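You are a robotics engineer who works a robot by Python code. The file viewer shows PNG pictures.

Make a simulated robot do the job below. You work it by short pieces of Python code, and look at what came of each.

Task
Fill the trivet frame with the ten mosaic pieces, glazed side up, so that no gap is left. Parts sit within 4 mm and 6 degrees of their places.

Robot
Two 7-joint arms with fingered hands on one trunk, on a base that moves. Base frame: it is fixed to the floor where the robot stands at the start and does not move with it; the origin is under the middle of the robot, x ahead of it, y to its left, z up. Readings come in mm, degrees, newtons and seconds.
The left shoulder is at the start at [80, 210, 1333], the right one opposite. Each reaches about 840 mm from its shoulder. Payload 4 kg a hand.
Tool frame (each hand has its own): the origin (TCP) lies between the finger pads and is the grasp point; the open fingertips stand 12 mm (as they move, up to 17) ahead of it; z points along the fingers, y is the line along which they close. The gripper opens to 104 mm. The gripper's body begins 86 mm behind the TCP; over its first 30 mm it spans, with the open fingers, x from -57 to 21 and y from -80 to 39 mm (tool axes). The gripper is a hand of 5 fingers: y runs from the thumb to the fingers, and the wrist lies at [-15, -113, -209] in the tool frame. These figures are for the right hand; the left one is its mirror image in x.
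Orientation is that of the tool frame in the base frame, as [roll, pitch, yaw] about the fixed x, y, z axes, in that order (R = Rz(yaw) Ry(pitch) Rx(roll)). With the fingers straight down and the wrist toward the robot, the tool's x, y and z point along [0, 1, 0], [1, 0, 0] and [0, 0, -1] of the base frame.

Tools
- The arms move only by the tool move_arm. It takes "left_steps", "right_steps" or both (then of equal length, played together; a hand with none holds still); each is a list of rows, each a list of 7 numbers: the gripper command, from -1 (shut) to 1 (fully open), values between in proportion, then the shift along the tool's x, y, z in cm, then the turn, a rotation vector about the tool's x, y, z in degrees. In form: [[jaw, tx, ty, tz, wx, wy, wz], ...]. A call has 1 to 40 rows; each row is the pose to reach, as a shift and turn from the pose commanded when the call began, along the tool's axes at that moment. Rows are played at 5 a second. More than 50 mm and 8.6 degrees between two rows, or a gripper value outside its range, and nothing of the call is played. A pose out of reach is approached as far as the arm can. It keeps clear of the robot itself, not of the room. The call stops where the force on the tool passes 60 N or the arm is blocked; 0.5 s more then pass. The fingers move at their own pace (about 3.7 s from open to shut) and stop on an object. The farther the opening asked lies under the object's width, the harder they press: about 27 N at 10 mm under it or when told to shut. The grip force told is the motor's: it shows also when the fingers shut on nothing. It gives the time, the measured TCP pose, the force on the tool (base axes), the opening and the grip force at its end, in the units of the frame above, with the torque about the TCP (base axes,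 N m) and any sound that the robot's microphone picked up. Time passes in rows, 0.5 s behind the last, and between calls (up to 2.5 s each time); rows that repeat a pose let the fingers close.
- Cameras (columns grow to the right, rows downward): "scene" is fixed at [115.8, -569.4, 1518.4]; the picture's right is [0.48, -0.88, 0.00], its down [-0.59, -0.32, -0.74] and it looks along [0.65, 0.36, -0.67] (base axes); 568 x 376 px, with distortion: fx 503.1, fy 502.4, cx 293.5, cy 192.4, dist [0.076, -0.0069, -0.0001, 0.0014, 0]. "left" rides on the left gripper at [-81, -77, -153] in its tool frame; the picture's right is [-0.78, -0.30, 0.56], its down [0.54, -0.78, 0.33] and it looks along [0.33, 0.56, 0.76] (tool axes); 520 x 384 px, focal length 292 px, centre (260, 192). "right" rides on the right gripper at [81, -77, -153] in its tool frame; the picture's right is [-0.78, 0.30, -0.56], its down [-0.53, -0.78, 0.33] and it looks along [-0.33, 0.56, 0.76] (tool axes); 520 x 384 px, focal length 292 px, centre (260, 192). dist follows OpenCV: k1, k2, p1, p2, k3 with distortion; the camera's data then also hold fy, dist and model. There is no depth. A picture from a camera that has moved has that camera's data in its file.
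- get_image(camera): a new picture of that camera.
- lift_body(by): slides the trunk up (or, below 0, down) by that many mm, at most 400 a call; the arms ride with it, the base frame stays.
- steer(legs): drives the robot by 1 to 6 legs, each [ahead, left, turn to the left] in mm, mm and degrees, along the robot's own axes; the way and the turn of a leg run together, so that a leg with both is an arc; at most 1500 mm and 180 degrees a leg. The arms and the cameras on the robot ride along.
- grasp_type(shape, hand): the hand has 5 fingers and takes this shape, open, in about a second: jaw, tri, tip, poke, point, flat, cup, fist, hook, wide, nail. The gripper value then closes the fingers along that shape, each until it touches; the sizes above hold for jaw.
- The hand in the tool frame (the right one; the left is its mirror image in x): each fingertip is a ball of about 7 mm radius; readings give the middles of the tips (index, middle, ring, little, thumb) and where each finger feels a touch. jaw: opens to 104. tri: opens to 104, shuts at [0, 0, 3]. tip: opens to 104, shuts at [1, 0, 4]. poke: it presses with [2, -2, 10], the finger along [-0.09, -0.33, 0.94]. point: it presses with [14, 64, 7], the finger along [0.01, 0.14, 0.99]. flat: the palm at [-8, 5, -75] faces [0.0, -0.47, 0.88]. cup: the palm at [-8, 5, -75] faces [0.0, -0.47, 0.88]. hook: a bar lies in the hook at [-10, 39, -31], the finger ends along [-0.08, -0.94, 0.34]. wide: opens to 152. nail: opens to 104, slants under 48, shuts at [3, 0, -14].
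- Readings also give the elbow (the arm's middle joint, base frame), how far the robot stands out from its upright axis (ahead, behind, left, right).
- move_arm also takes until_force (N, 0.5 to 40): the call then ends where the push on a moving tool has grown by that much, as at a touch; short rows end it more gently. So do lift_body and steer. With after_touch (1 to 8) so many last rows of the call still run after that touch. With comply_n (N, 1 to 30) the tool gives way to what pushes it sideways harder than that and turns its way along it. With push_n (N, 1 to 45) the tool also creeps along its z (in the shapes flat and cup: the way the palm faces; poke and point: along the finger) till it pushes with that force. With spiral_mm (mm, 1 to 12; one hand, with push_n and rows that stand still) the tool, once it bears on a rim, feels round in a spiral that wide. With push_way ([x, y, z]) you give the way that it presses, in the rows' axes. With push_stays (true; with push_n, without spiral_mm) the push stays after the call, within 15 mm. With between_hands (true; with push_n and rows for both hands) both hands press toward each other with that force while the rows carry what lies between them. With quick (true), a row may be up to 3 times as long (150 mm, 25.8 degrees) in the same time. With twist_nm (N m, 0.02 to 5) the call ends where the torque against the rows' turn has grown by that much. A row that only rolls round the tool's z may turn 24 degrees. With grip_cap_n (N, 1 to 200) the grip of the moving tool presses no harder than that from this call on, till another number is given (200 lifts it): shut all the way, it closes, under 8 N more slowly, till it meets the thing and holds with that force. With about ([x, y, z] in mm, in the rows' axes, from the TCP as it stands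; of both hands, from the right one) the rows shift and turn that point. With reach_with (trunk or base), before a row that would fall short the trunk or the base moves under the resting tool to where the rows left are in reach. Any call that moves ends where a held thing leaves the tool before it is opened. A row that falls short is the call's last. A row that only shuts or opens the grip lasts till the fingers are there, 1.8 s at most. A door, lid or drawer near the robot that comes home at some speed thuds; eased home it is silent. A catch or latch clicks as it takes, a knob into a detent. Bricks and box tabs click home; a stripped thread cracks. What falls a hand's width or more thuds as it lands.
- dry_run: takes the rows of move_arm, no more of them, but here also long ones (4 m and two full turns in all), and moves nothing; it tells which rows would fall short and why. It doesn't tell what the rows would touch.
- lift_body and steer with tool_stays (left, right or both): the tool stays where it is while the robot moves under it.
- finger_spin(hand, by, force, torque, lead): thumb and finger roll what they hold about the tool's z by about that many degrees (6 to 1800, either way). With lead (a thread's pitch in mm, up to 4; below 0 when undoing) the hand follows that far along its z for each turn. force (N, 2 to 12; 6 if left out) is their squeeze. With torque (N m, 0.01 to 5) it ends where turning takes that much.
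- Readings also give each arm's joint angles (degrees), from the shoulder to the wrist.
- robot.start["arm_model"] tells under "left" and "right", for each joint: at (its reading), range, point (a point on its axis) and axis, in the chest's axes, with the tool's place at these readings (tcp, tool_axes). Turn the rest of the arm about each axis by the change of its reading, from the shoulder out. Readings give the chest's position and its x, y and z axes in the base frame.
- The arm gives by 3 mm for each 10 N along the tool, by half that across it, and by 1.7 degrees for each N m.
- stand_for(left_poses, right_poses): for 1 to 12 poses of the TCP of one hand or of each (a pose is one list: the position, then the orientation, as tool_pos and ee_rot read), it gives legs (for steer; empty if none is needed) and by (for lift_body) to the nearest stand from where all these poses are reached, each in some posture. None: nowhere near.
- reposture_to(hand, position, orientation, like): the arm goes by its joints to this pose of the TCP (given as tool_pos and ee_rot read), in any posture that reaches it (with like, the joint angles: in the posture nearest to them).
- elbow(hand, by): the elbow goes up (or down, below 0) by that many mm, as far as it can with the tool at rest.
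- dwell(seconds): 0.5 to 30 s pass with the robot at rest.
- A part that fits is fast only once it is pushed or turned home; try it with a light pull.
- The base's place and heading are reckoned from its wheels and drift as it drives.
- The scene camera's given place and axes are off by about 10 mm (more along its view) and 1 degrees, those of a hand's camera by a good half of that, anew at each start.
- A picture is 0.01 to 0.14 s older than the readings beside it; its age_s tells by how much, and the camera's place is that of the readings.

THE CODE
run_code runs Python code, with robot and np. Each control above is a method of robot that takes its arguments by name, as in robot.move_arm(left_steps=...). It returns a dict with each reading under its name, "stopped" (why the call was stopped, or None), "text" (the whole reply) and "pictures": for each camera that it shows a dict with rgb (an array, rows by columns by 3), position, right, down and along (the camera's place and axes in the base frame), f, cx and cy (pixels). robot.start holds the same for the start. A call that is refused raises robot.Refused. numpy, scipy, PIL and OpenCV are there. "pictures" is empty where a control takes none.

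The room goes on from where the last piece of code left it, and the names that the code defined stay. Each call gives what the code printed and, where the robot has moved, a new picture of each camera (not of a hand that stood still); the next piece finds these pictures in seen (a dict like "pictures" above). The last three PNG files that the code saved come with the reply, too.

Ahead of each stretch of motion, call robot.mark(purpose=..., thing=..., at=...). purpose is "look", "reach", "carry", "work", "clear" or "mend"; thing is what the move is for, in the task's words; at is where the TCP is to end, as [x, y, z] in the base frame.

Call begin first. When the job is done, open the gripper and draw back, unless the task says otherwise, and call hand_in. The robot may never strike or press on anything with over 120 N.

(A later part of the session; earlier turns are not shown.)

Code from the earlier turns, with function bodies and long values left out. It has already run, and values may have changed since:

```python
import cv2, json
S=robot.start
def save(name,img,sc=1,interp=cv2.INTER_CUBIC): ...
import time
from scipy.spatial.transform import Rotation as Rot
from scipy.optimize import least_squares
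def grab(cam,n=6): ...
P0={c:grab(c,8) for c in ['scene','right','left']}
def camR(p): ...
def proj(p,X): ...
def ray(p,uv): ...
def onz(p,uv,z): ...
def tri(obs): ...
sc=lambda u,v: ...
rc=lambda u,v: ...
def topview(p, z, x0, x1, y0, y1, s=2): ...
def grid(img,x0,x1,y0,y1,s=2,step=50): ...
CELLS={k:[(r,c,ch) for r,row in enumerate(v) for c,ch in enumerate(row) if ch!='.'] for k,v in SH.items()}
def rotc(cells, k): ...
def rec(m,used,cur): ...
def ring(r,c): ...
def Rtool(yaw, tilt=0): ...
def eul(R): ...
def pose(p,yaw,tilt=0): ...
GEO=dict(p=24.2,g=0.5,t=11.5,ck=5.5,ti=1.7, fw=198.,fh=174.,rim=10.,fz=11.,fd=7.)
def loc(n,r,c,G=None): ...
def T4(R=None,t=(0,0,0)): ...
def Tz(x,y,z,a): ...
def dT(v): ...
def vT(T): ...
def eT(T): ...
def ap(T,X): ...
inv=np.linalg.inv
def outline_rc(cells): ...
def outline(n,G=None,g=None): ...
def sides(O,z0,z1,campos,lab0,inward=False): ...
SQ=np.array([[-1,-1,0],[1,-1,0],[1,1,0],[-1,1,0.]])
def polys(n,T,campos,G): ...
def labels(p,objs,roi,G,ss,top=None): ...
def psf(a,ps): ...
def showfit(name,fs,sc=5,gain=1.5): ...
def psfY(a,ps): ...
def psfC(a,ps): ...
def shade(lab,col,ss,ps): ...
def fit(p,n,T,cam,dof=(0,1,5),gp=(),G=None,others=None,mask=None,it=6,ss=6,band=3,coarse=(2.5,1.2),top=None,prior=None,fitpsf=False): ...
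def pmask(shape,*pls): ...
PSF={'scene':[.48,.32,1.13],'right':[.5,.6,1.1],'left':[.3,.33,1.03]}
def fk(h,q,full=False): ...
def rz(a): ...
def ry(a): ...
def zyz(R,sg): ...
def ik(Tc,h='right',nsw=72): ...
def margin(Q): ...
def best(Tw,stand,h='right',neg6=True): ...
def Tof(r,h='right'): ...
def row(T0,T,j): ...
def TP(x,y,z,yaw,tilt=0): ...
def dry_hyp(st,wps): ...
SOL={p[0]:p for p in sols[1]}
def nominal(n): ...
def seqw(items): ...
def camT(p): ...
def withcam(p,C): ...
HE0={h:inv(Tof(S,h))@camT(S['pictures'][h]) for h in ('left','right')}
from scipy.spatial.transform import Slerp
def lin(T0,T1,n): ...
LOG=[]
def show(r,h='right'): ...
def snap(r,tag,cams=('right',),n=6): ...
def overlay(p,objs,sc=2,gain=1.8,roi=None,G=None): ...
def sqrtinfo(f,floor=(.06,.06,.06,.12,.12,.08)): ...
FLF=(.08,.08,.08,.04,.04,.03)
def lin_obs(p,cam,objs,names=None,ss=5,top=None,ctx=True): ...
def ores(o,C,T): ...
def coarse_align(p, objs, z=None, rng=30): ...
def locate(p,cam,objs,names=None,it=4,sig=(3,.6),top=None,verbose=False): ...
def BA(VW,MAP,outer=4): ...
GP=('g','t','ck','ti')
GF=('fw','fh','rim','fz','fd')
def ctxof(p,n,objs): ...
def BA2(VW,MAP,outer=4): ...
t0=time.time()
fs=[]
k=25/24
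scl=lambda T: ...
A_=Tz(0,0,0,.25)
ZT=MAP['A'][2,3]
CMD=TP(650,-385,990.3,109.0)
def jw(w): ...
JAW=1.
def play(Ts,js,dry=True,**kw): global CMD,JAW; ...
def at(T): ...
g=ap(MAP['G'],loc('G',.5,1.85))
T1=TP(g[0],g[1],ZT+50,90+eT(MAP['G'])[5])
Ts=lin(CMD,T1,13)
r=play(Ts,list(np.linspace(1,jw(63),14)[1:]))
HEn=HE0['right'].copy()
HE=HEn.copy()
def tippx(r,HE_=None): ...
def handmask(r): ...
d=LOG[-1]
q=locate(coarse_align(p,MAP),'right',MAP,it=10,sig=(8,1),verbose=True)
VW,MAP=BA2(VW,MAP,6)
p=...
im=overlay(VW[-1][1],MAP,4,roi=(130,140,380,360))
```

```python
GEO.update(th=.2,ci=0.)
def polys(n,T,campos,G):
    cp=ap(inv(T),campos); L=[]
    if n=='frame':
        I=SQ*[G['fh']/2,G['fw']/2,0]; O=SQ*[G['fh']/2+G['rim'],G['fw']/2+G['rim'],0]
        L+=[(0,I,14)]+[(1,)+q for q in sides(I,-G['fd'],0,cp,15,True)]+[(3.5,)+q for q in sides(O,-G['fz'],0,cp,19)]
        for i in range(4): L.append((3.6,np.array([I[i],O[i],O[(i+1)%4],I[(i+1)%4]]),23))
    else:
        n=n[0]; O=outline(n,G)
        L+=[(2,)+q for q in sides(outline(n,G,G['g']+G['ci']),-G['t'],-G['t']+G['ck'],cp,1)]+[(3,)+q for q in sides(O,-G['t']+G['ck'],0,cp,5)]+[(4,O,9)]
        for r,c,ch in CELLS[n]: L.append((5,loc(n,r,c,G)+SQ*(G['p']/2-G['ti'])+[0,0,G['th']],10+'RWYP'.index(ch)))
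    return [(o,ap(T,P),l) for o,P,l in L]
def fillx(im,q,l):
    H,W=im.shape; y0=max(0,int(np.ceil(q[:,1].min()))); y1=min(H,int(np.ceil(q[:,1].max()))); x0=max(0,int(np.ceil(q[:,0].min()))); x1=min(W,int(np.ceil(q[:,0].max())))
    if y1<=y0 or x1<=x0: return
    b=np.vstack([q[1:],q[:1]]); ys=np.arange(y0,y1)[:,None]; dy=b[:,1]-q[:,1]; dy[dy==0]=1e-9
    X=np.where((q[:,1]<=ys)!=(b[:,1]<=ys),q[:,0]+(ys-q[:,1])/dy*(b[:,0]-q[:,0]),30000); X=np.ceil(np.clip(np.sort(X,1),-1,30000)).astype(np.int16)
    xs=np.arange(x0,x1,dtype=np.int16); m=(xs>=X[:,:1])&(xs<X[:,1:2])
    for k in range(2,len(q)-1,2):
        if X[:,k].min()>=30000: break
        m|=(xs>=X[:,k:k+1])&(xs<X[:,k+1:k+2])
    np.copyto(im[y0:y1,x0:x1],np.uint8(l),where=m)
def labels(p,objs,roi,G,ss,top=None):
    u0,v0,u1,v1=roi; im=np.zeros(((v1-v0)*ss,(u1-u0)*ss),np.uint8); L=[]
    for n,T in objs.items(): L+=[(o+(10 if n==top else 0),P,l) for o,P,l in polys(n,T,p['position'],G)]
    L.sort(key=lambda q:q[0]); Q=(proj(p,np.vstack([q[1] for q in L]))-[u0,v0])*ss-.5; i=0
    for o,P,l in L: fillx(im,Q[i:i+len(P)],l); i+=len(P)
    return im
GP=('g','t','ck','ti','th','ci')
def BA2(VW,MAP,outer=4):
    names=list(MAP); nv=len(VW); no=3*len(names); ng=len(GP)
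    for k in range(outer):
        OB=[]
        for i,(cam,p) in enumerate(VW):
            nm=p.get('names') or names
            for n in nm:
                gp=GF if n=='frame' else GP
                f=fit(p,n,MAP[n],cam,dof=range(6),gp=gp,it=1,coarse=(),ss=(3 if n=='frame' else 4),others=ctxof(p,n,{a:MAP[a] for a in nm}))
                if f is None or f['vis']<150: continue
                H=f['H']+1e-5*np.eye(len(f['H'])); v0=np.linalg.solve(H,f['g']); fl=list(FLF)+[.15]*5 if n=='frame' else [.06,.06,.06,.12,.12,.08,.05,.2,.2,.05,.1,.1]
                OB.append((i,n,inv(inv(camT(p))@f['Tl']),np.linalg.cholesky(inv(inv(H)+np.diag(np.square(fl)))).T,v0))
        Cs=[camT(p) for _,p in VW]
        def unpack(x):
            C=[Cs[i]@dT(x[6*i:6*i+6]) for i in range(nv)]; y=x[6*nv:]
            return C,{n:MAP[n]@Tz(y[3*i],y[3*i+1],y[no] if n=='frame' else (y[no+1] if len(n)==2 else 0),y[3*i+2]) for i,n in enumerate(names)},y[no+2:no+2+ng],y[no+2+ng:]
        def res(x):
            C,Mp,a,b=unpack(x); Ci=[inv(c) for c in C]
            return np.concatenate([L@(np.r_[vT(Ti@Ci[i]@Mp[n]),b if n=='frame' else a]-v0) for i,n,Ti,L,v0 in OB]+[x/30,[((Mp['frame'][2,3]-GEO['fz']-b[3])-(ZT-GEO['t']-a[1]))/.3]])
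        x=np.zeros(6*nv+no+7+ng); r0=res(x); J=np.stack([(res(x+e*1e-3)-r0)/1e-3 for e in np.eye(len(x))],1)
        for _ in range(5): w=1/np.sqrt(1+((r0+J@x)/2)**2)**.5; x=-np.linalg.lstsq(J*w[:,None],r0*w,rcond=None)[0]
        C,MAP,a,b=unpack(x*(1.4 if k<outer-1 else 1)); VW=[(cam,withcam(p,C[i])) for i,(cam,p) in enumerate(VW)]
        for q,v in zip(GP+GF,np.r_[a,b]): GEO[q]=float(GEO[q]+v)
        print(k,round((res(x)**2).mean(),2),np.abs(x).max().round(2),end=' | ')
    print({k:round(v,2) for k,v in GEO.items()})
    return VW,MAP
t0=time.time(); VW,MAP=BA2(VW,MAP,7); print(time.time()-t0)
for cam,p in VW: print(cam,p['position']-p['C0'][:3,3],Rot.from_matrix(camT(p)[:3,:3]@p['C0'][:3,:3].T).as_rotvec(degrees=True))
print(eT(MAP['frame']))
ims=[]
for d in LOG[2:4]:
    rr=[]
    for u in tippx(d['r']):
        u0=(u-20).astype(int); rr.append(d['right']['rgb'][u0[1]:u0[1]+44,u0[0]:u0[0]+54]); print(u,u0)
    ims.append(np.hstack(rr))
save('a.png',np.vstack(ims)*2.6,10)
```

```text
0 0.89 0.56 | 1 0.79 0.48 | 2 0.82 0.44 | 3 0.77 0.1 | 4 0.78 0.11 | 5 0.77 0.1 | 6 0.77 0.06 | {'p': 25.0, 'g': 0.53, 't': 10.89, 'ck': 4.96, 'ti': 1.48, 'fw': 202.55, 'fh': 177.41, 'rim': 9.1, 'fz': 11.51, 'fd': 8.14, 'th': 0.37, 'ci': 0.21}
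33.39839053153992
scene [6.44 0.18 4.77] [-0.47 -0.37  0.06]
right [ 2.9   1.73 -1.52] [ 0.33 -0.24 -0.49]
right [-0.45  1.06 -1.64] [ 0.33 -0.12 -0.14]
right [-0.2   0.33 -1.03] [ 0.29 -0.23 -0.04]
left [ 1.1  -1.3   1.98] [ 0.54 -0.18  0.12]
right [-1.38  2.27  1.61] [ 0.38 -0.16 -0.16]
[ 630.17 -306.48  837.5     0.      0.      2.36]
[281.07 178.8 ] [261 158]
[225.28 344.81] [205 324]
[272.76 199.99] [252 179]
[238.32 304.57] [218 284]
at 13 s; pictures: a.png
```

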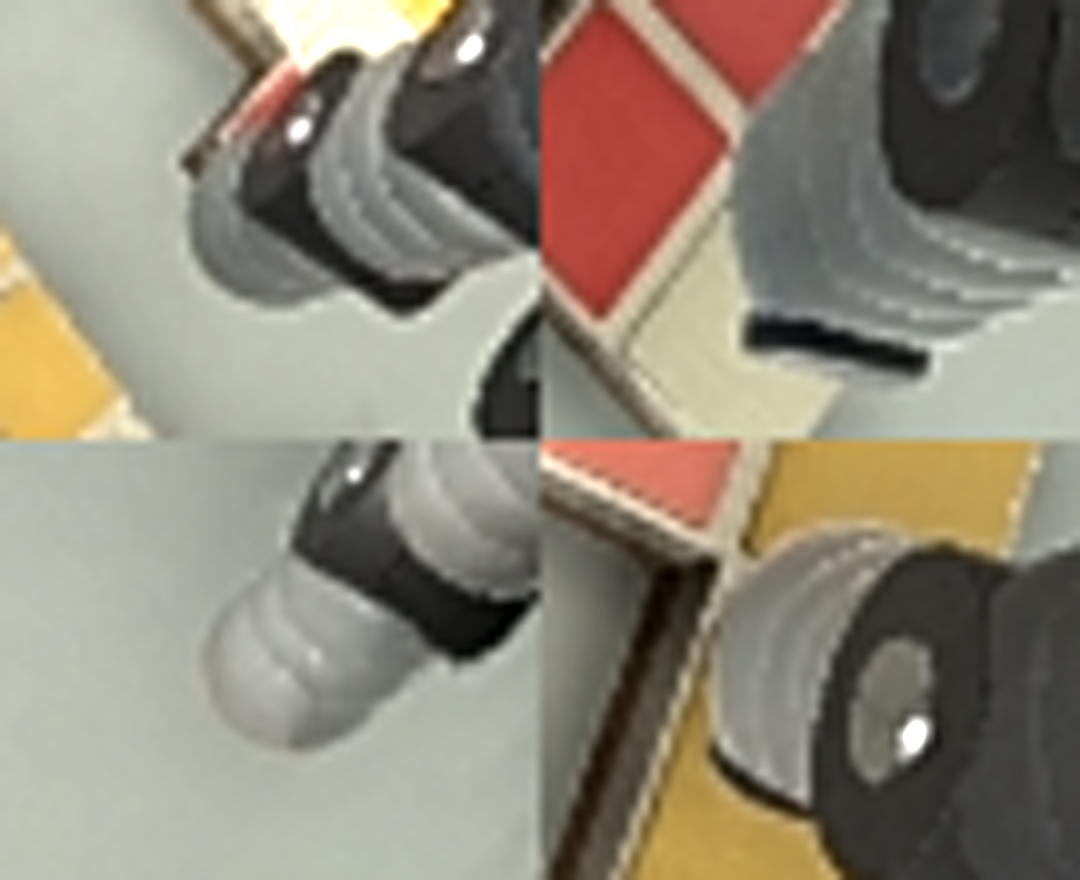

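```python
import inspect
FEET=[None]
def BA2(VW,MAP,outer=4):
    names=list(MAP); nv=len(VW); no=3*len(names); ng=len(GP)
    for k in range(outer):
        OB=[]
        for i,(cam,p) in enumerate(VW):
            nm=p.get('names') or names
            for n in nm:
                gp=GF if n=='frame' else GP
                f=fit(p,n,MAP[n],cam,dof=range(6),gp=gp,it=1,coarse=(),ss=(3 if n=='frame' else 4),others=ctxof(p,n,{a:MAP[a] for a in nm}))
                if f is None or f['vis']<150: continue
                H=f['H']+1e-5*np.eye(len(f['H'])); v0=np.linalg.solve(H,f['g']); fl=list(FLF)+[.15]*5 if n=='frame' else [.06,.06,.06,.12,.12,.08,.05,.2,.2,.05,.1,.1]
                OB.append((i,n,inv(inv(camT(p))@f['Tl']),np.linalg.cholesky(inv(inv(H)+np.diag(np.square(fl)))).T,v0))
        Cs=[camT(p) for _,p in VW]
        def unpack(x):
            C=[Cs[i]@dT(x[6*i:6*i+6]) for i in range(nv)]; y=x[6*nv:]
            return C,{n:MAP[n]@Tz(y[3*i],y[3*i+1],y[no] if n=='frame' else (y[no+1] if len(n)==2 else 0),y[3*i+2]) for i,n in enumerate(names)},y[no+2:no+2+ng],y[no+2+ng:]
        def res(x):
            C,Mp,a,b=unpack(x); Ci=[inv(c) for c in C]
            return np.concatenate([L@(np.r_[vT(Ti@Ci[i]@Mp[n]),b if n=='frame' else a]-v0) for i,n,Ti,L,v0 in OB]+[x/30])
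        x=np.zeros(6*nv+no+7+ng); r0=res(x); J=np.stack([(res(x+e*1e-3)-r0)/1e-3 for e in np.eye(len(x))],1)
        for _ in range(5): w=1/np.sqrt(1+((r0+J@x)/2)**2)**.5; x=-np.linalg.lstsq(J*w[:,None],r0*w,rcond=None)[0]
        C,MAP,a,b=unpack(x*(1.4 if k<outer-1 else 1)); VW=[(cam,withcam(p,C[i])) for i,(cam,p) in enumerate(VW)]
        for q,v in zip(GP+GF,np.r_[a,b]): GEO[q]=float(GEO[q]+v)
        print(k,round((res(x)**2).mean(),2),np.abs(x).max().round(2),end=' | ')
    print({k:round(v,2) for k,v in GEO.items()})
    return VW,MAP
for c,p in VW: p['names']=list(MAP)
VW,MAP=BA2(VW,MAP,6); print(eT(MAP['frame']))
for i,j in ((2,0),(3,1),(5,3)): LOG[j]['C']=camT(VW[i][1])
TIPOBS=[([-.3,58.5,3.5],(288.8,180)),([-.2,-59.5,2.7],(238.5,345)),([.3,38,4],(281.5,200.7)),([-.1,-37.9,3.2],(249,307))]
def Tread(d):
    A=camT(d['right'])@inv(HEn); return A@dT(.4*vT(inv(A)@d['T']))
ZTOUCH=[]
def handeye(verbose=True):
    D=[d for d in LOG if 'C' in d]
    def un(x): return HEn@dT(x[:6]), T4(t=(750,-330,830))@dT(x[6:12])@T4(t=(-750,330,-830))
    def res(x):
        H,W=un(x); pc=withcam(P0['right'],H)
        return np.concatenate([vT(inv(Tread(d))@W@d['C']@inv(H))/[.8,.8,.8,.1,.1,.1] for d in D]+[(proj(pc,X)-u)/1. for X,u in TIPOBS]+[x[:6]/[4,4,4,.5,.5,.5],x[9:11]/.1]+[[((C@inv(H))[2,3]-z)/.3] for C,z in ZTOUCH])
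    s=least_squares(res,np.zeros(12),loss='soft_l1',f_scale=2); H,W=un(s.x)
    if verbose:
        print('HE',s.x[:6],'W',s.x[6:],'sd',np.sqrt(np.diag(inv(s.jac.T@s.jac))))
        for d in D[-8:]: print(d['tag'],vT(inv(Tread(d))@W@d['C']@inv(H)))
    return H,W
HE,WM=handeye()
print(eT(LOG[3]['C']@inv(HE)),ap(MAP['G'],loc('G',.5,1.85)),eT(MAP['G']))
```

```text
0 0.51 0.2 | 1 0.51 0.13 | 2 0.51 0.09 | 3 0.5 0.11 | 4 0.5 0.09 | 5 0.49 0.06 | {'p': 25.0, 'g': 0.54, 't': 10.91, 'ck': 4.99, 'ti': 1.49, 'fw': 202.32, 'fh': 177.32, 'rim': 9.13, 'fz': 11.07, 'fd': 8.09, 'th': 0.38, 'ci': 0.23}
[ 630.11 -306.5   837.65    0.      0.      2.35]
HE [-5.86 -0.32 -0.62  0.13 -0.07  0.35] W [-2.74  2.85 -1.75 -0.01  0.07 -0.04] sd [0.48 0.67 1.29 0.13 0.11 0.17 1.02 0.83 1.26 0.09 0.09 0.18]
drive [-0.05  0.15  1.12 -0.02 -0.02  0.01]
lift [-1.17  1.16  0.14 -0.08 -0.04 -0.05]
preG [ 0.67 -2.47 -1.38  0.09  0.06  0.04]
[ 954.18 -516.21  883.66 -179.59   -0.23   90.93] [ 954.93 -512.73  832.77] [ 950.76 -512.38  832.77    0.      0.      0.95]
at 13 s; pictures: none, as the robot has not moved
```

```python
WORLD=dict(MAP)   # things as they lie now
HELD=None
def see(r,tag,names=None,extra=(),it=6,guess=None):
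    global CMD
    d=snap(r,tag,('right',)+tuple(extra)); p=d['right']; p['mask']=handmask(r); p['C0']=camT(p)
    q=withcam(p,(inv(WM)@Tread(d) if guess is None else guess)@HE)
    if HELD:
        n,Trel=HELD; lab=labels(q,{n:camT(q)@inv(HE)@Trel},(0,0,520,384),GEO,1)
        q['mask']=p['mask']|(cv2.dilate((lab>0).astype(np.uint8),np.ones((11,11),np.uint8))>0)
    q=locate(q,'right',WORLD,names=names,it=it,sig=(2,.25)); d['q']=q; d['C']=camT(q); d['world']=dict(WORLD); T=d['C']@inv(HE)
    print(tag,'tool',eT(T),'vs cmd',T[:3,3]-CMD[:3,3],'vs read',vT(inv(inv(WM)@Tread(d))@T),'cost',round(q['cost'],1),{n:int(o[3]) for n,o in q['obs'].items()},'last',q['last'])
    CMD=T.copy(); return d
CMD=LOG[3]['C']@inv(HE)
g=ap(MAP['G'],loc('G',.5,1.85)); yaw=90+eT(MAP['G'])[5]
Ts=lin(CMD,TP(g[0],g[1],837,yaw),7)
r=play(Ts,JAW); d=see(r,'lowG')
save('a.png',overlay(d['q'],WORLD,4,roi=(130,140,380,360)))
```

```text
t 14.5 stop None pos [954.6, -511.0, 836.8] [179.8, 0.1, 90.9] F [0.2, 0.2, -0.4] w 65.2 gf 0.1 tips [0.3, 38.0, 4.0] [-0.1, -37.9, 3.2] q [38.1, 51.2, 3.1, 38.2, 13.5, -55.2, -27.1] chest [208.3, -174.6, 1231.9] {"right joints allow a turn about the tool's z of": [80.0, -30.0]}
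lowG tool [ 955.74 -513.12  837.66  179.75    0.32   90.63] vs cmd [ 0.8  -0.39  0.66] vs read [ 0.58 -1.4  -0.1   0.01 -0.25  0.34] cost 11.5 {'B': 3076, 'F': 11927, 'G': 6499} last [-0.3   0.08 -0.18  0.01  0.09  0.02]
at 14 s; pictures: scene, right, a.png
```

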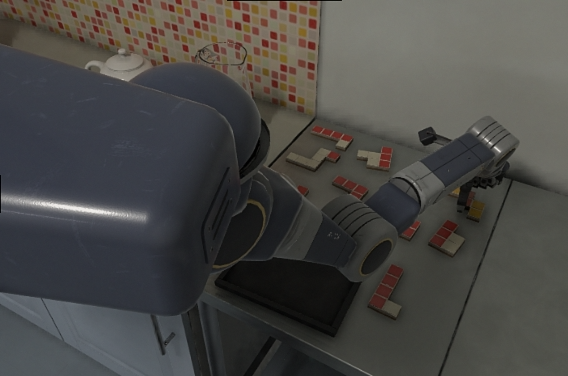

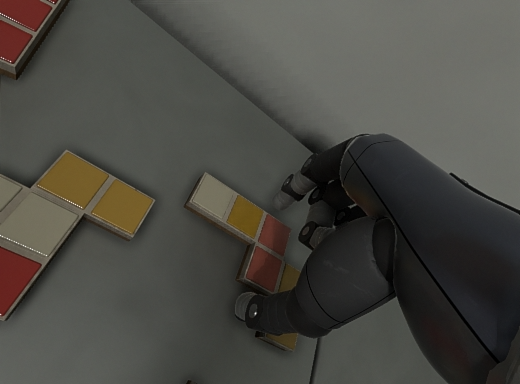

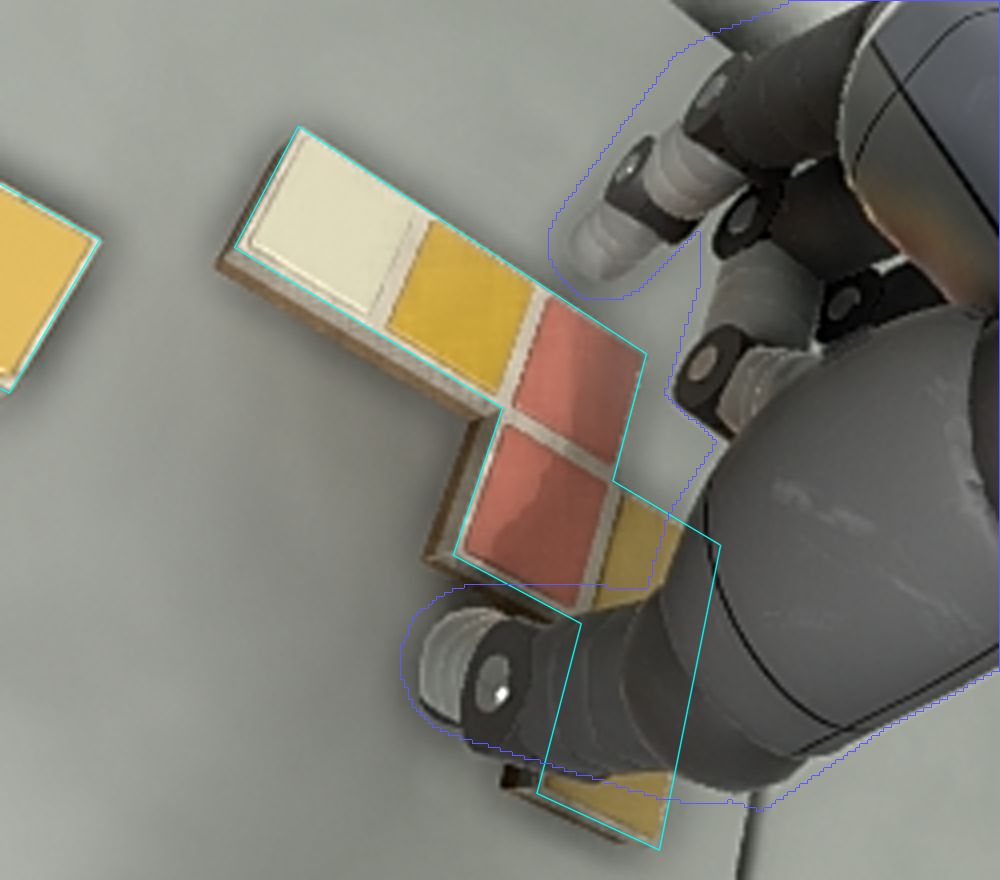

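```python
q=locate(d['q'],'right',WORLD,it=10,sig=(2,.25),verbose=True); d['q']=q; d['C']=camT(q); CMD=d['C']@inv(HE); print(eT(CMD))
Ts=[T4(t=(-.5*min(1,i/3),0,-.8*i))@CMD for i in range(1,12)]
r=play(Ts,JAW,until_force=2); d=see(r,'touchG',it=12)
```

```text
[-0.34  0.07 -0.17  0.02  0.1   0.01] 12.2
[-0.1  -0.05 -0.12 -0.01  0.03 -0.02] 11.9
[ 0.06 -0.1  -0.06 -0.03 -0.02 -0.03] 9.9
[ 0.15 -0.22 -0.02 -0.06 -0.05 -0.05] 11.3
[ 0.04 -0.12 -0.02 -0.03 -0.02 -0.04] 11.4
[-0.01 -0.04 -0.05 -0.01  0.   -0.02] 11.8
[-0.03  0.03 -0.04  0.01  0.01 -0.01] 13.1
[ 955.39 -512.86  838.25  179.9     0.52   90.68]
t 16.8 stop stopped in row 9 (right hand): the force on the tool changed by as much as was asked; the commanded pose now lies on the row's line, as far along as the tool got pos [954.2, -510.8, 833.6] [179.8, 0.1, 90.9] F [-0.5, -0.9, 0.6] w 46.4 gf 5.7 tips [-0.2, 30.2, 3.9] [0.0, -31.0, 3.8] q [38.1, 51.1, 3.2, 37.8, 13.6, -54.5, -27.3] chest [208.1, -174.5, 1231.9] {'right_touch': [[0.9, 26.8, 6.2], None, None, None, [1.4, -26.0, 5.5]], "right joints allow a turn about the tool's z of": [70.0, -30.0], 'stopped in row 9 (right hand)': "the force on the tool changed by as much as was asked; the commanded pose now lies on the row's line, as far along as the tool got"}
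clock: 16.8
left_tool_pos: [563.3, 110.9, 990.8]
left_ee_rot: [155.1, 0.1, 19.6]
left_wrist_force: [-0.3, 0.4, -0.2]
left_ft_torque: [0.01, 0.05, -0.01]
left_width: 103.7
left_grip_force: 0.1
left_shape: jaw
left_fingertips: [[-5.6, 57.5, 3.4], [11.4, 59.0, 3.6], [27.7, 60.4, -0.1], [43.0, 56.5, -18.6], [0.2, -59.2, 1.8]]
left_joint angles: [29.3, 31.4, -12.0, 89.2, 77.9, -115.3, -68.3]
left_elbow: [302.1, 159.2, 965.1]
right_tool_pos: [954.2, -510.8, 833.6]
right_ee_rot: [179.8, 0.1, 90.9]
right_wrist_force: [-0.5, -0.9, 0.6]
right_ft_torque: [0.04, -0.04, -0.03]
right_width: 46.4
right_grip_force: 5.7
right_shape: tip
right_fingertips: [[-0.2, 30.2, 3.9], [-8.4, -2.7, -51.3], [-24.8, -7.6, -60.0], [-36.8, -8.3, -67.6], [0.0, -31.0, 3.8]]
right_touch: [[0.9, 26.8, 6.2], -, -, -, [1.4, -26.0, 5.5]]
right_joint angles: [38.1, 51.1, 3.2, 37.8, 13.6, -54.5, -27.3]
right_elbow: [556.5, -416.8, 1028.4]
right joints allow a turn about the tool's z of: [70.0, -30.0]
trunk travel left (down, up): [-608.0, 232.0]
robot x, y, heading: [204.3, -172.6, 18.9]
stands out: [653.0, 270.0, 398.0, 628.0]
chest position: [208.1, -174.5, 1231.9]
chest axes: [[0.9459, 0.3244, -0.0025], [-0.3244, 0.9459, 0.0006], [0.0026, 0.0003, 1.0]]
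stopped in row 9 (right hand): the force on the tool changed by as much as was asked; the commanded pose now lies on the row's line, as far along as the tool got
touchG tool [ 954.26 -512.99  834.59 -179.97    0.3    90.44] vs cmd [-0.63 -0.13  5.14] vs read [ 0.07 -2.45 -0.32  0.31 -0.19  0.53] cost 14.9 {'B': 2833, 'F': 12502, 'G': 6039} last [ 0.11 -0.02 -0.01 -0.01 -0.04 -0.  ]
at 17 s; pictures: scene, right
```

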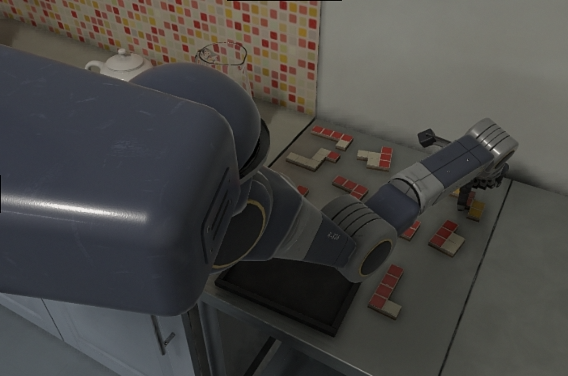

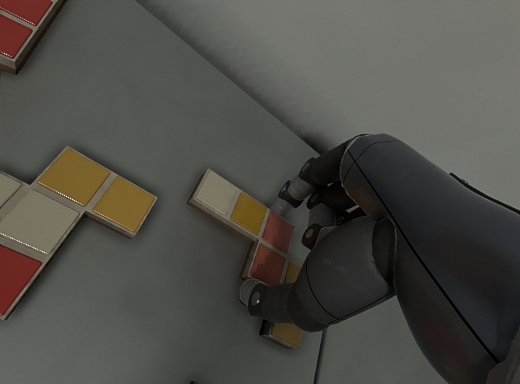

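```python
def play(Ts,js,dry=True,**kw):
    global CMD,JAW
    js=[js]*len(Ts) if np.isscalar(js) else js
    rows=[row(CMD,T,j) for T,j in zip(Ts,js)]
    if dry:
        t=robot.dry_run(right_steps=rows)['text']
        if 'every row' not in t: raise RuntimeError(t)
    r=robot.move_arm(right_steps=rows,**kw); CMD=Ts[-1].copy(); JAW=float(js[-1]); show(r)
    return r
def show(r,h='right'):
    print('t',r['clock'],'STOP '+r['stopped'][:110] if r['stopped'] else '','pos',r[h+'_tool_pos'],r[h+'_ee_rot'],'F',r[h+'_wrist_force'],r[h+'_ft_torque'],'w',r[h+'_width'],'gf',r[h+'_grip_force'],'tips',r[h+'_fingertips'][0],r[h+'_fingertips'][4],'q',r[h+'_joint angles'],'elbow',r[h+'_elbow'],'chest z',r['chest position'][2],
      {k:v for k,v in r.items() if k not in S and k!='pictures' and 'joints allow' not in k and 'stopped' not in k})
print(JAW)
r=play([CMD]*2,jw(36),grip_cap_n=14)
Gp=WORLD.pop('G'); HELD=('G',inv(CMD)@Gp)
d=see(r,'gripG',it=10,guess=CMD)
def held(d,dof=range(6),prior=(2,2,2,3,3,3),it=8,coarse=(2,1)):
    global HELD
    n,Trel=HELD; T=d['C']@inv(HE)
    f=fit(d['q'],n,T@Trel,'right',dof=dof,prior=prior,it=it,coarse=coarse,ss=4,mask=d['right']['mask'],others=ctxof(d['q'],n,{**WORLD,n:T@Trel}),top=n)
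    HELD=(n,inv(T)@f['T']); d['held']=HELD; d['f']=f
    print('held',n,'world',eT(f['T']),'in tool',eT(T4(Rtool(90))@HELD[1]),'sd',f['sd'],'rms',round(f['rms'],1),'last',np.abs(f['last']).max().round(3)); return f
f=held(d)
robot.mark(purpose='carry',thing='mosaic piece with the pink tiles',at=at(MAP['frame']@nominal('G')@inv(HELD[1])))
r=play([T4(t=(0,0,z))@CMD for z in (4,12,22,32,38)],JAW); d=see(r,'liftG',it=10); f2=held(d)
showfit('a.png',[f,f2],3,2)
```

```text
0.21153846153846145
t 17.7  pos [954.2, -510.5, 833.5] [179.8, 0.1, 90.9] F [0.1, -0.2, 0.4] [-0.01, 0.01, 0.02] w 42.6 gf 14.3 tips [0.0, 28.9, 4.8] [-0.6, -29.7, 3.4] q [38.1, 51.1, 3.2, 37.7, 13.6, -54.5, -27.3] elbow [556.5, -416.8, 1028.4] chest z 1231.9 {'left_mean force': [-0.22, 0.01, -0.03], 'right_mean force': [-0.13, 0.06, 1.33], 'right_touch': [[-0.4, 25.4, 5.2], None, None, None, [0.6, -24.5, 3.8]]}
gripG tool [ 954.38 -512.79  835.31 -179.98    0.62   90.54] vs cmd [0.12 0.2  0.72] vs read [-0.02 -2.36 -1.18  0.28 -0.51  0.45] cost 9.4 {'B': 2865, 'F': 12495} last [-0.04  0.02  0.01  0.01  0.01 -0.  ]
held G world [ 950.98 -512.69  833.71   -0.48    0.16    0.27] in tool [-3.41  0.15 -1.6   0.14  0.15 -0.27] sd [0.04 0.03 0.07 0.1  0.11 0.06] rms 5.5 last 0.009
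t 19.2  pos [953.3, -509.0, 869.4] [179.8, 0.2, 90.9] F [0.1, 0.7, -1.2] [-0.02, 0.01, -0.02] w 42.8 gf 13.9 tips [0.0, 28.9, 4.8] [-0.6, -29.7, 3.4] q [38.0, 52.0, 2.9, 43.4, 12.6, -60.8, -25.3] elbow [558.9, -417.1, 1031.8] chest z 1231.9 {'right_touch': [[0.4, 24.9, 3.5], None, None, None, [-0.3, -25.3, 2.8]]}
liftG tool [ 955.68 -512.5   870.97  179.7    -0.06   91.  ] vs cmd [ 1.29  0.29 -2.34] vs read [ 0.19 -1.23 -0.11  0.01  0.24 -0.04] cost 5.0 {'B': 4776, 'F': 9636, 'I': 153} last [-0.12  0.01 -0.25 -0.02  0.06  0.01]
held G world [ 952.26 -512.41  869.47    0.11    0.32    0.52] in tool [-3.42  0.15 -1.49  0.05  0.61 -0.48] sd [0.05 0.04 0.07 0.11 0.13 0.07] rms 5.8 last 0.004
at 19 s; pictures: scene, right, a.png
```

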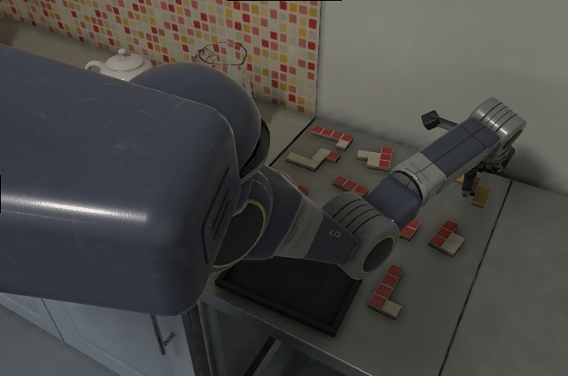

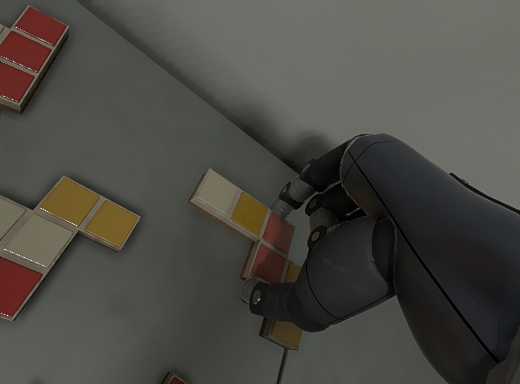

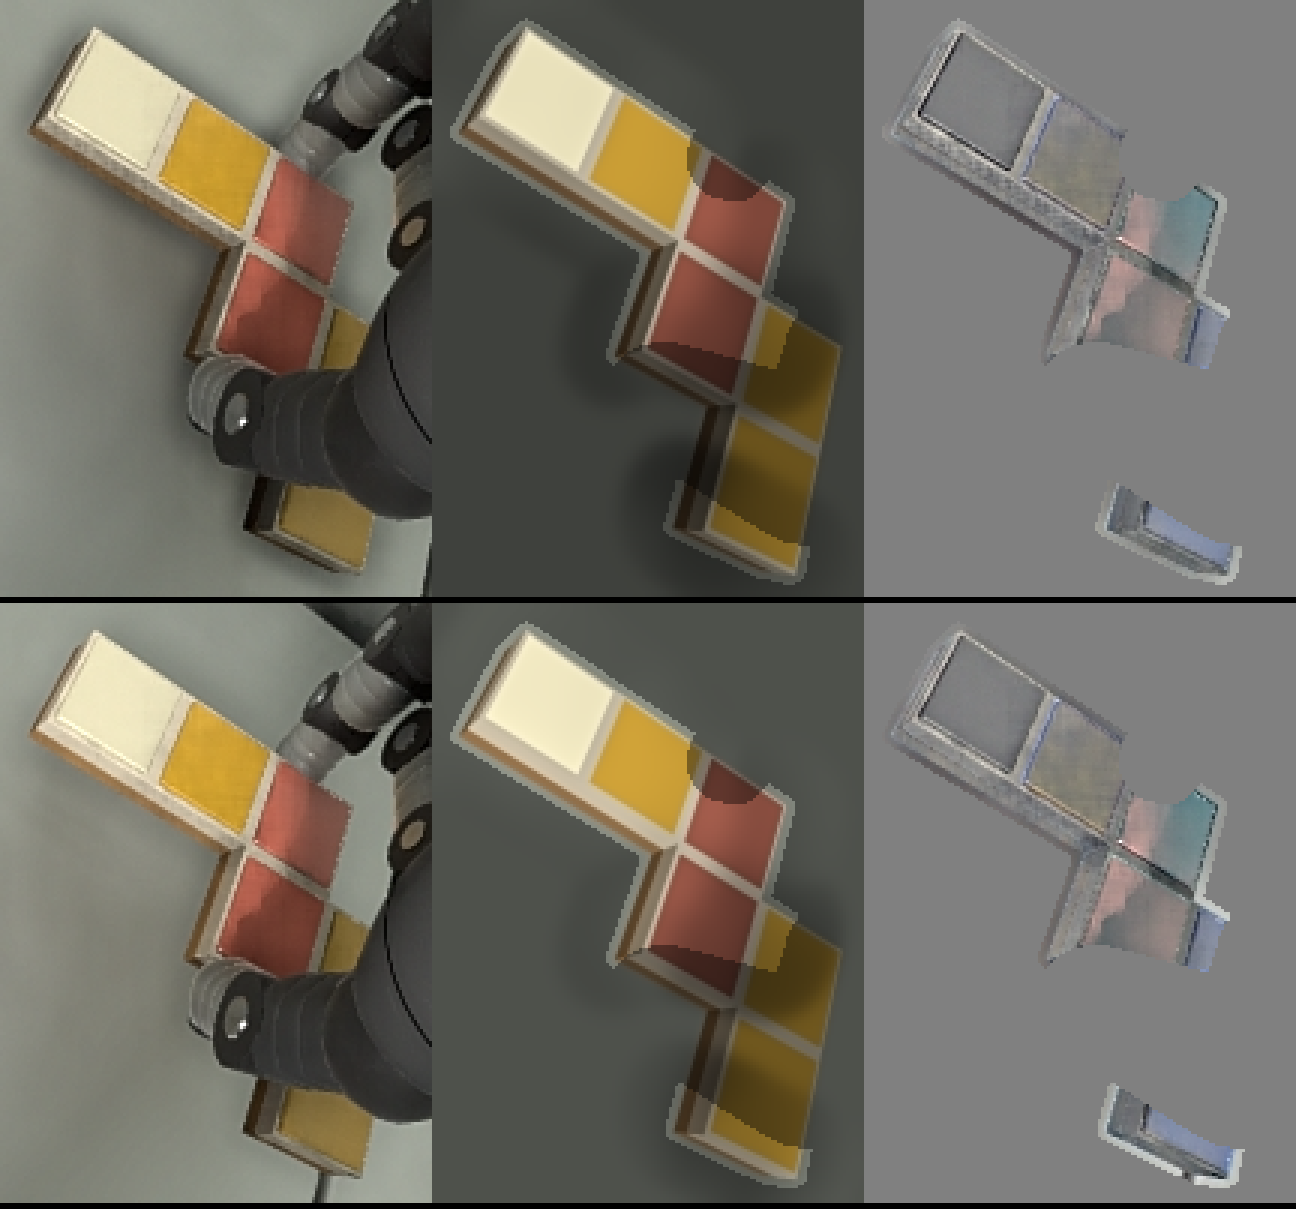

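```python
from scipy.optimize import minimize
GRID={(r,c):n for n,p in SOL.items() for r,c,_ in p[5]}; PN=sorted(SOL)
def fxy(r,c): return np.array([-(r-3)*25.,-(c-3.5)*25.,0])
CON={}
for (r_,c_),n in GRID.items():
    for dr,dc in ((1,0),(-1,0),(0,1),(0,-1)):
        m=GRID.get((r_+dr,c_+dc),'rim')
        if m==n or (m!='rim' and m<n): continue
        for s_ in (-.5,.5):
            key=(n,m,dr,dc,r_+dr/2+s_*abs(dc),c_+dc/2+s_*abs(dr))
            if key in CON: del CON[key]
            else: CON[key]=1
CON=list(CON); GG=.5; RG=1.0
def Amat():
    A=np.zeros((len(CON),30)); b=np.zeros(len(CON))
    for k,(n,m,dr,dc,r_,c_) in enumerate(CON):
        nv=np.array([-dr,-dc]); P=fxy(r_,c_)[:2]; b[k]=GG+RG if m=='rim' else 2*GG
        for q,sg in ((n,-1),(m,1)):
            if q=='rim': continue
            e=P-nominal(q)[:2,3]; i=PN.index(q); A[k,3*i:3*i+3]=sg*np.array([nv[0],nv[1],np.radians(-nv[0]*e[1]+nv[1]*e[0])])
    return A,b
AG,bG=Amat()
def dev(n,T):
    E=inv(WORLD['frame'])@T; N=nominal(n); return np.r_[(E-N)[:2,3],eul(N[:3,:3].T@E[:3,:3])[2]]
def fromdev(n,v,dz=0):
    N=nominal(n); return WORLD['frame']@T4(rz(v[2])@N[:3,:3],N[:3,3]+[v[0],v[1],dz])
def layout(fixed):
    x0=np.zeros(30); fr=np.ones(30,bool)
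    for n,v in fixed.items(): i=PN.index(n); x0[3*i:3*i+3]=v; fr[3*i:3*i+3]=False
    act=np.abs(AG[:,fr]).sum(1)>0; A=AG[act][:,fr]; b=(bG+AG@x0)[act]
    def f(y): e=np.exp(-(b+A@y)/.3); return np.log(e.sum()),-(A.T@e)/.3/e.sum()
    if fr.any(): x0[fr]=minimize(f,np.zeros(fr.sum()),jac=True).x
    return {n:x0[3*i:3*i+3] for i,n in enumerate(PN)}
def gaps(L,only=None,among=None):
    g=bG+AG@np.concatenate([L[n] for n in PN]); out={}
    for k,(n,m,dr,dc,_,_) in enumerate(CON):
        if only and only not in (n,m): continue
        if among is not None and not {n,m}<=set(among)|{'rim',only}: continue
        if m==only: n,m,dr,dc=m,n,-dr,-dc
        key=n+{(1,0):'-x',(-1,0):'+x',(0,1):'-y',(0,-1):'+y'}[dr,dc]+m; out[key]=round(float(min(out.get(key,99),g[k])),2)
    return out
LAY=layout({}); print(LAY); print(gaps(LAY))
def yawof(T,near): a=eul(T[:3,:3])[2]; return near+(a-near+180)%360-180
YAW=91.
def travel(T1,yaw1,zc,n=None,up=12,down=12):
    """smooth path CMD->T1: rises first, turns on the way, comes down from above"""
    global YAW
    T0=CMD; y0=yawof(T0,YAW); y1=yawof(T1,yaw1); p0,p1=T0[:3,3],T1[:3,3]
    sl=Slerp([0,1],Rot.from_matrix([rz(-y0)@T0[:3,:3],rz(-y1)@T1[:3,:3]]))
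    m=n or int(max(4,np.ceil(max(np.linalg.norm((p1-p0)[:2])/36,abs(y1-y0)/8.0)+2)))
    v=np.minimum(np.minimum(np.arange(1,m+1),np.arange(m,0,-1))/3,1); s=np.cumsum(v)/v.sum()
    nu=0 if zc-p0[2]<8 else 3; nd=0 if zc-p1[2]<8 else 2
    s=np.r_[np.zeros(nu),s,np.ones(nd)]; N=len(s); i=np.arange(1,N+1); sm=lambda a:(lambda a:a*a*(3-2*a))(np.clip(a,0,1))
    z=p0[2]+(zc-p0[2])*sm(i/(nu+1.5 if nu else m/2))+(p1[2]-zc)*sm(1-(N-i)/(nd+2))
    return [T4(rz(y0+(y1-y0)*a)@sl(min(a,1)).as_matrix(),[*(p0+(p1-p0)*a)[:2],zz]) for a,zz in zip(s,z)]
Tt=fromdev('G',LAY['G'],14)@inv(HELD[1]); print(eT(Tt))
Ts=travel(Tt,2,876); r=play(Ts,JAW); YAW=2.; d=see(r,'overG',it=12,extra=('left','scene')); f=held(d); print(dev('G',f['T']),LAY['G'])
save('a.png',overlay(d['q'],{**WORLD,'Gh':f['T']},gain=2.5))
```

```text
{'A': array([-0.55,  0.06,  0.06]), 'B': array([ 0.23, -0.47, -0.01]), 'C': array([-0.23,  0.37,  0.15]), 'D': array([-0.39, -0.3 , -0.02]), 'E': array([-0.43,  0.53,  0.01]), 'F': array([-0.02, -0.24,  0.09]), 'G': array([-0.01, -0.08, -0.06]), 'H': array([ 0.34,  0.22, -0.04]), 'I': array([0.03, 0.45, 0.03]), 'J': array([ 0.52,  0.07, -0.07])}
{'I+xrim': 1.47, 'I+yrim': 1.02, 'H-xI': 1.3, 'H+xrim': 1.14, 'H+yI': 1.2, 'H-yJ': 1.11, 'H+xJ': 1.23, 'J+xrim': 0.93, 'B+xrim': 1.27, 'B-yrim': 1.02, 'B+yJ': 1.52, 'B-xF': 1.19, 'B+xJ': 1.22, 'B+yG': 1.34, 'B+yF': 1.24, 'G+xJ': 1.55, 'G+yJ': 1.21, 'G+yH': 1.32, 'G+xH': 1.31, 'F+yG': 1.07, 'F-yrim': 1.24, 'E-xrim': 1.06, 'E+yrim': 0.96, 'E+xI': 1.45, 'C+xG': 1.1, 'C-xrim': 1.32, 'C+yE': 1.03, 'C-xE': 1.11, 'C+xI': 1.3, 'C-yH': 1.19, 'C-yG': 1.41, 'D+xG': 1.34, 'D+yG': 1.25, 'D+xF': 1.31, 'D-yF': 0.95, 'D-yrim': 1.19, 'D+yF': 1.01, 'A-xrim': 0.91, 'A+xD': 1.08, 'A-yrim': 1.54, 'A+yC': 1.2, 'A-yD': 1.36}
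[ 634.11 -305.66  855.99  179.39    0.05    2.78]
t 23.8  pos [631.6, -303.6, 853.3] [179.3, 0.3, 2.7] F [0.2, -0.5, -1.4] [0.0, -0.02, 0.03] w 42.4 gf 14.6 tips [0.0, 28.9, 4.8] [-0.6, -29.7, 3.4] q [-63.4, 18.5, 61.9, 101.0, -57.5, -113.1, 88.0] elbow [341.6, -259.2, 945.4] chest z 1232.5 {'right_touch': [[-0.1, 26.0, 3.7], None, None, None, [0.3, -24.8, 2.7]]}
overG tool [ 636.26 -306.28  855.66  179.12    0.25    2.8 ] vs cmd [ 2.15 -0.62 -0.33] vs read [ 1.23 -1.21 -1.28 -0.11 -0.02 -0.05] cost 14.8 {'E': 3061, 'H': 5701, 'J': 2813, 'frame': 9403} last [-0.08  0.01 -0.01  0.    0.02  0.01]
held G world [ 636.31 -302.53  854.37    0.63   -0.56  -87.45] in tool [-3.76  0.24 -1.23  0.87  0.32 -0.25] sd [0.03 0.03 0.05 0.07 0.07 0.05] rms 3.5 last 0.005
[ 2.2  -0.45  0.2 ] [-0.01 -0.08 -0.06]
at 24 s; pictures: scene, right, a.png
```

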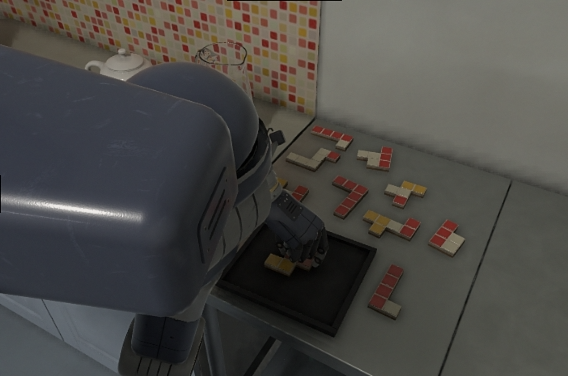

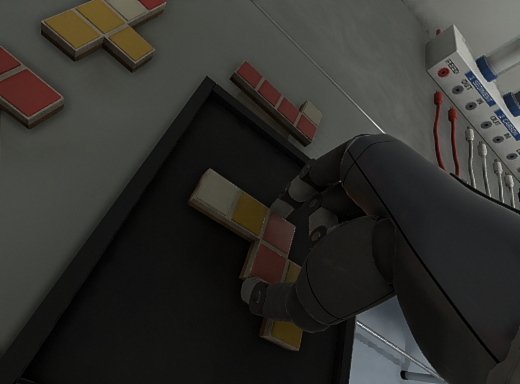

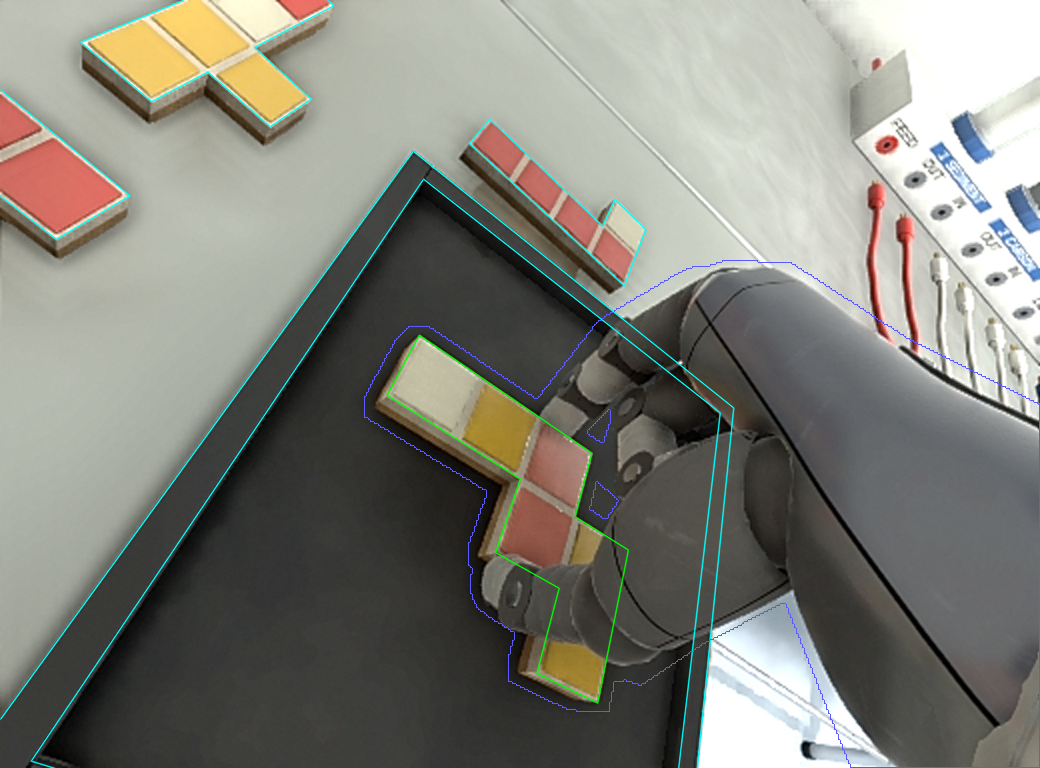

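```python
def gam(p,g):
    q=dict(p); q['rgb']=((np.clip(p['rgb'],0,255)/100)**g*100).astype(np.float32); return q
DD={d['tag']:d for d in LOG}
for g_ in (1,1.6,2.2):
  for gp in ((),('g','ti','t','ck','th')):
    print(g_,gp)
    for tag in ('gripG','liftG','overG'):
        d=DD[tag]; T=d['C']@inv(HE)
        f=fit(gam(d['q'],g_),'G',T@d['held'][1],'right',dof=range(6),gp=gp,it=12,coarse=(),ss=4,mask=d['right']['mask'],fitpsf=True)
        print('  ',tag,eT(T4(Rtool(90))@inv(T)@f['T']),{k:round(f['G'][k],2) for k in gp},round(f['rms'],2),np.array(f['ps']))
a=DD['liftG']['right']['rgb'][160:360,180:320]; b=DD['overG']['right']['rgb'][160:360,180:320]
save('a.png',np.hstack([a*2,b*2.6]),5)
```

```text
1 ()
   gripG [-3.39  0.14 -1.61  0.11  0.12 -0.22] {} 5.53 [ 0.3 -0.4  1.2]
   liftG [-3.41  0.15 -1.48 -0.15  0.52 -0.5 ] {} 5.88 [ 0.3  -0.34  1.22]
   overG [-3.77  0.25 -1.22  0.86  0.31 -0.25] {} 3.44 [0.4  0.24 1.22]
1 ('g', 'ti', 't', 'ck', 'th')
   gripG [-3.13 -0.21 -2.08  0.51  0.97 -0.19] {'g': 0.31, 'ti': 1.13, 't': 11.0, 'ck': 5.54, 'th': 0.42} 5.43 [ 0.3  -0.41  1.37]
   liftG [-3.3  -0.07 -1.71  0.25  0.72 -0.36] {'g': 0.39, 'ti': 1.25, 't': 10.68, 'ck': 4.99, 'th': 0.26} 5.82 [ 0.3  -0.36  1.31]
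   overG [-3.62  0.06 -1.61  1.02  0.46 -0.19] {'g': 0.39, 'ti': 1.38, 't': 10.43, 'ck': 5.06, 'th': 0.22} 3.36 [0.39 0.21 1.24]
1.6 ()
   gripG [-3.39  0.12 -1.68  0.33 -0.02 -0.13] {} 6.32 [ 0.3  -0.39  1.14]
   liftG [-3.45  0.19 -1.41 -0.11  0.55 -0.53] {} 7.25 [ 0.3  -0.31  1.19]
   overG [-3.72  0.27 -1.33  0.76  0.47 -0.37] {} 2.88 [0.38 0.17 1.15]
1.6 ('g', 'ti', 't', 'ck', 'th')
   gripG [-3.28 -0.09 -1.85  0.54  0.55 -0.07] {'g': 0.41, 'ti': 1.1, 't': 11.67, 'ck': 6.22, 'th': 0.43} 6.17 [ 0.3  -0.37  1.33]
   liftG [-3.48  0.09 -1.53  0.48  0.51 -0.21] {'g': 0.49, 'ti': 1.21, 't': 10.75, 'ck': 5.09, 'th': 0.38} 7.14 [ 0.3  -0.32  1.29]
   overG [-3.62  0.11 -1.62  0.96  0.56 -0.25] {'g': 0.41, 'ti': 1.37, 't': 10.38, 'ck': 5.05, 'th': 0.27} 2.82 [0.37 0.17 1.19]
2.2 ()
   gripG [-3.4   0.12 -1.7   0.37 -0.09 -0.14] {} 6.48 [ 0.3  -0.37  1.06]
   liftG [-3.43  0.18 -1.46  0.05  0.51 -0.47] {} 7.92 [ 0.3  -0.27  1.14]
   overG [-3.7   0.31 -1.38  0.66  0.64 -0.48] {} 2.37 [0.33 0.06 1.06]
2.2 ('g', 'ti', 't', 'ck', 'th')
   gripG [-3.36 -0.02 -1.73  0.47  0.28 -0.03] {'g': 0.47, 'ti': 1.08, 't': 12.68, 'ck': 7.24, 'th': 0.45} 6.22 [ 0.3  -0.33  1.25]
   liftG [-3.69  0.31 -1.2   0.52  0.26 -0.16] {'g': 0.62, 'ti': 1.22, 't': 10.9, 'ck': 5.1, 'th': 0.41} 7.8 [ 0.3  -0.28  1.23]
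   overG [-3.71  0.22 -1.47  0.93  0.62 -0.28] {'g': 0.46, 'ti': 1.38, 't': 10.38, 'ck': 5.05, 'th': 0.29} 2.33 [0.33 0.08 1.1 ]
at 24 s; pictures: a.png
```

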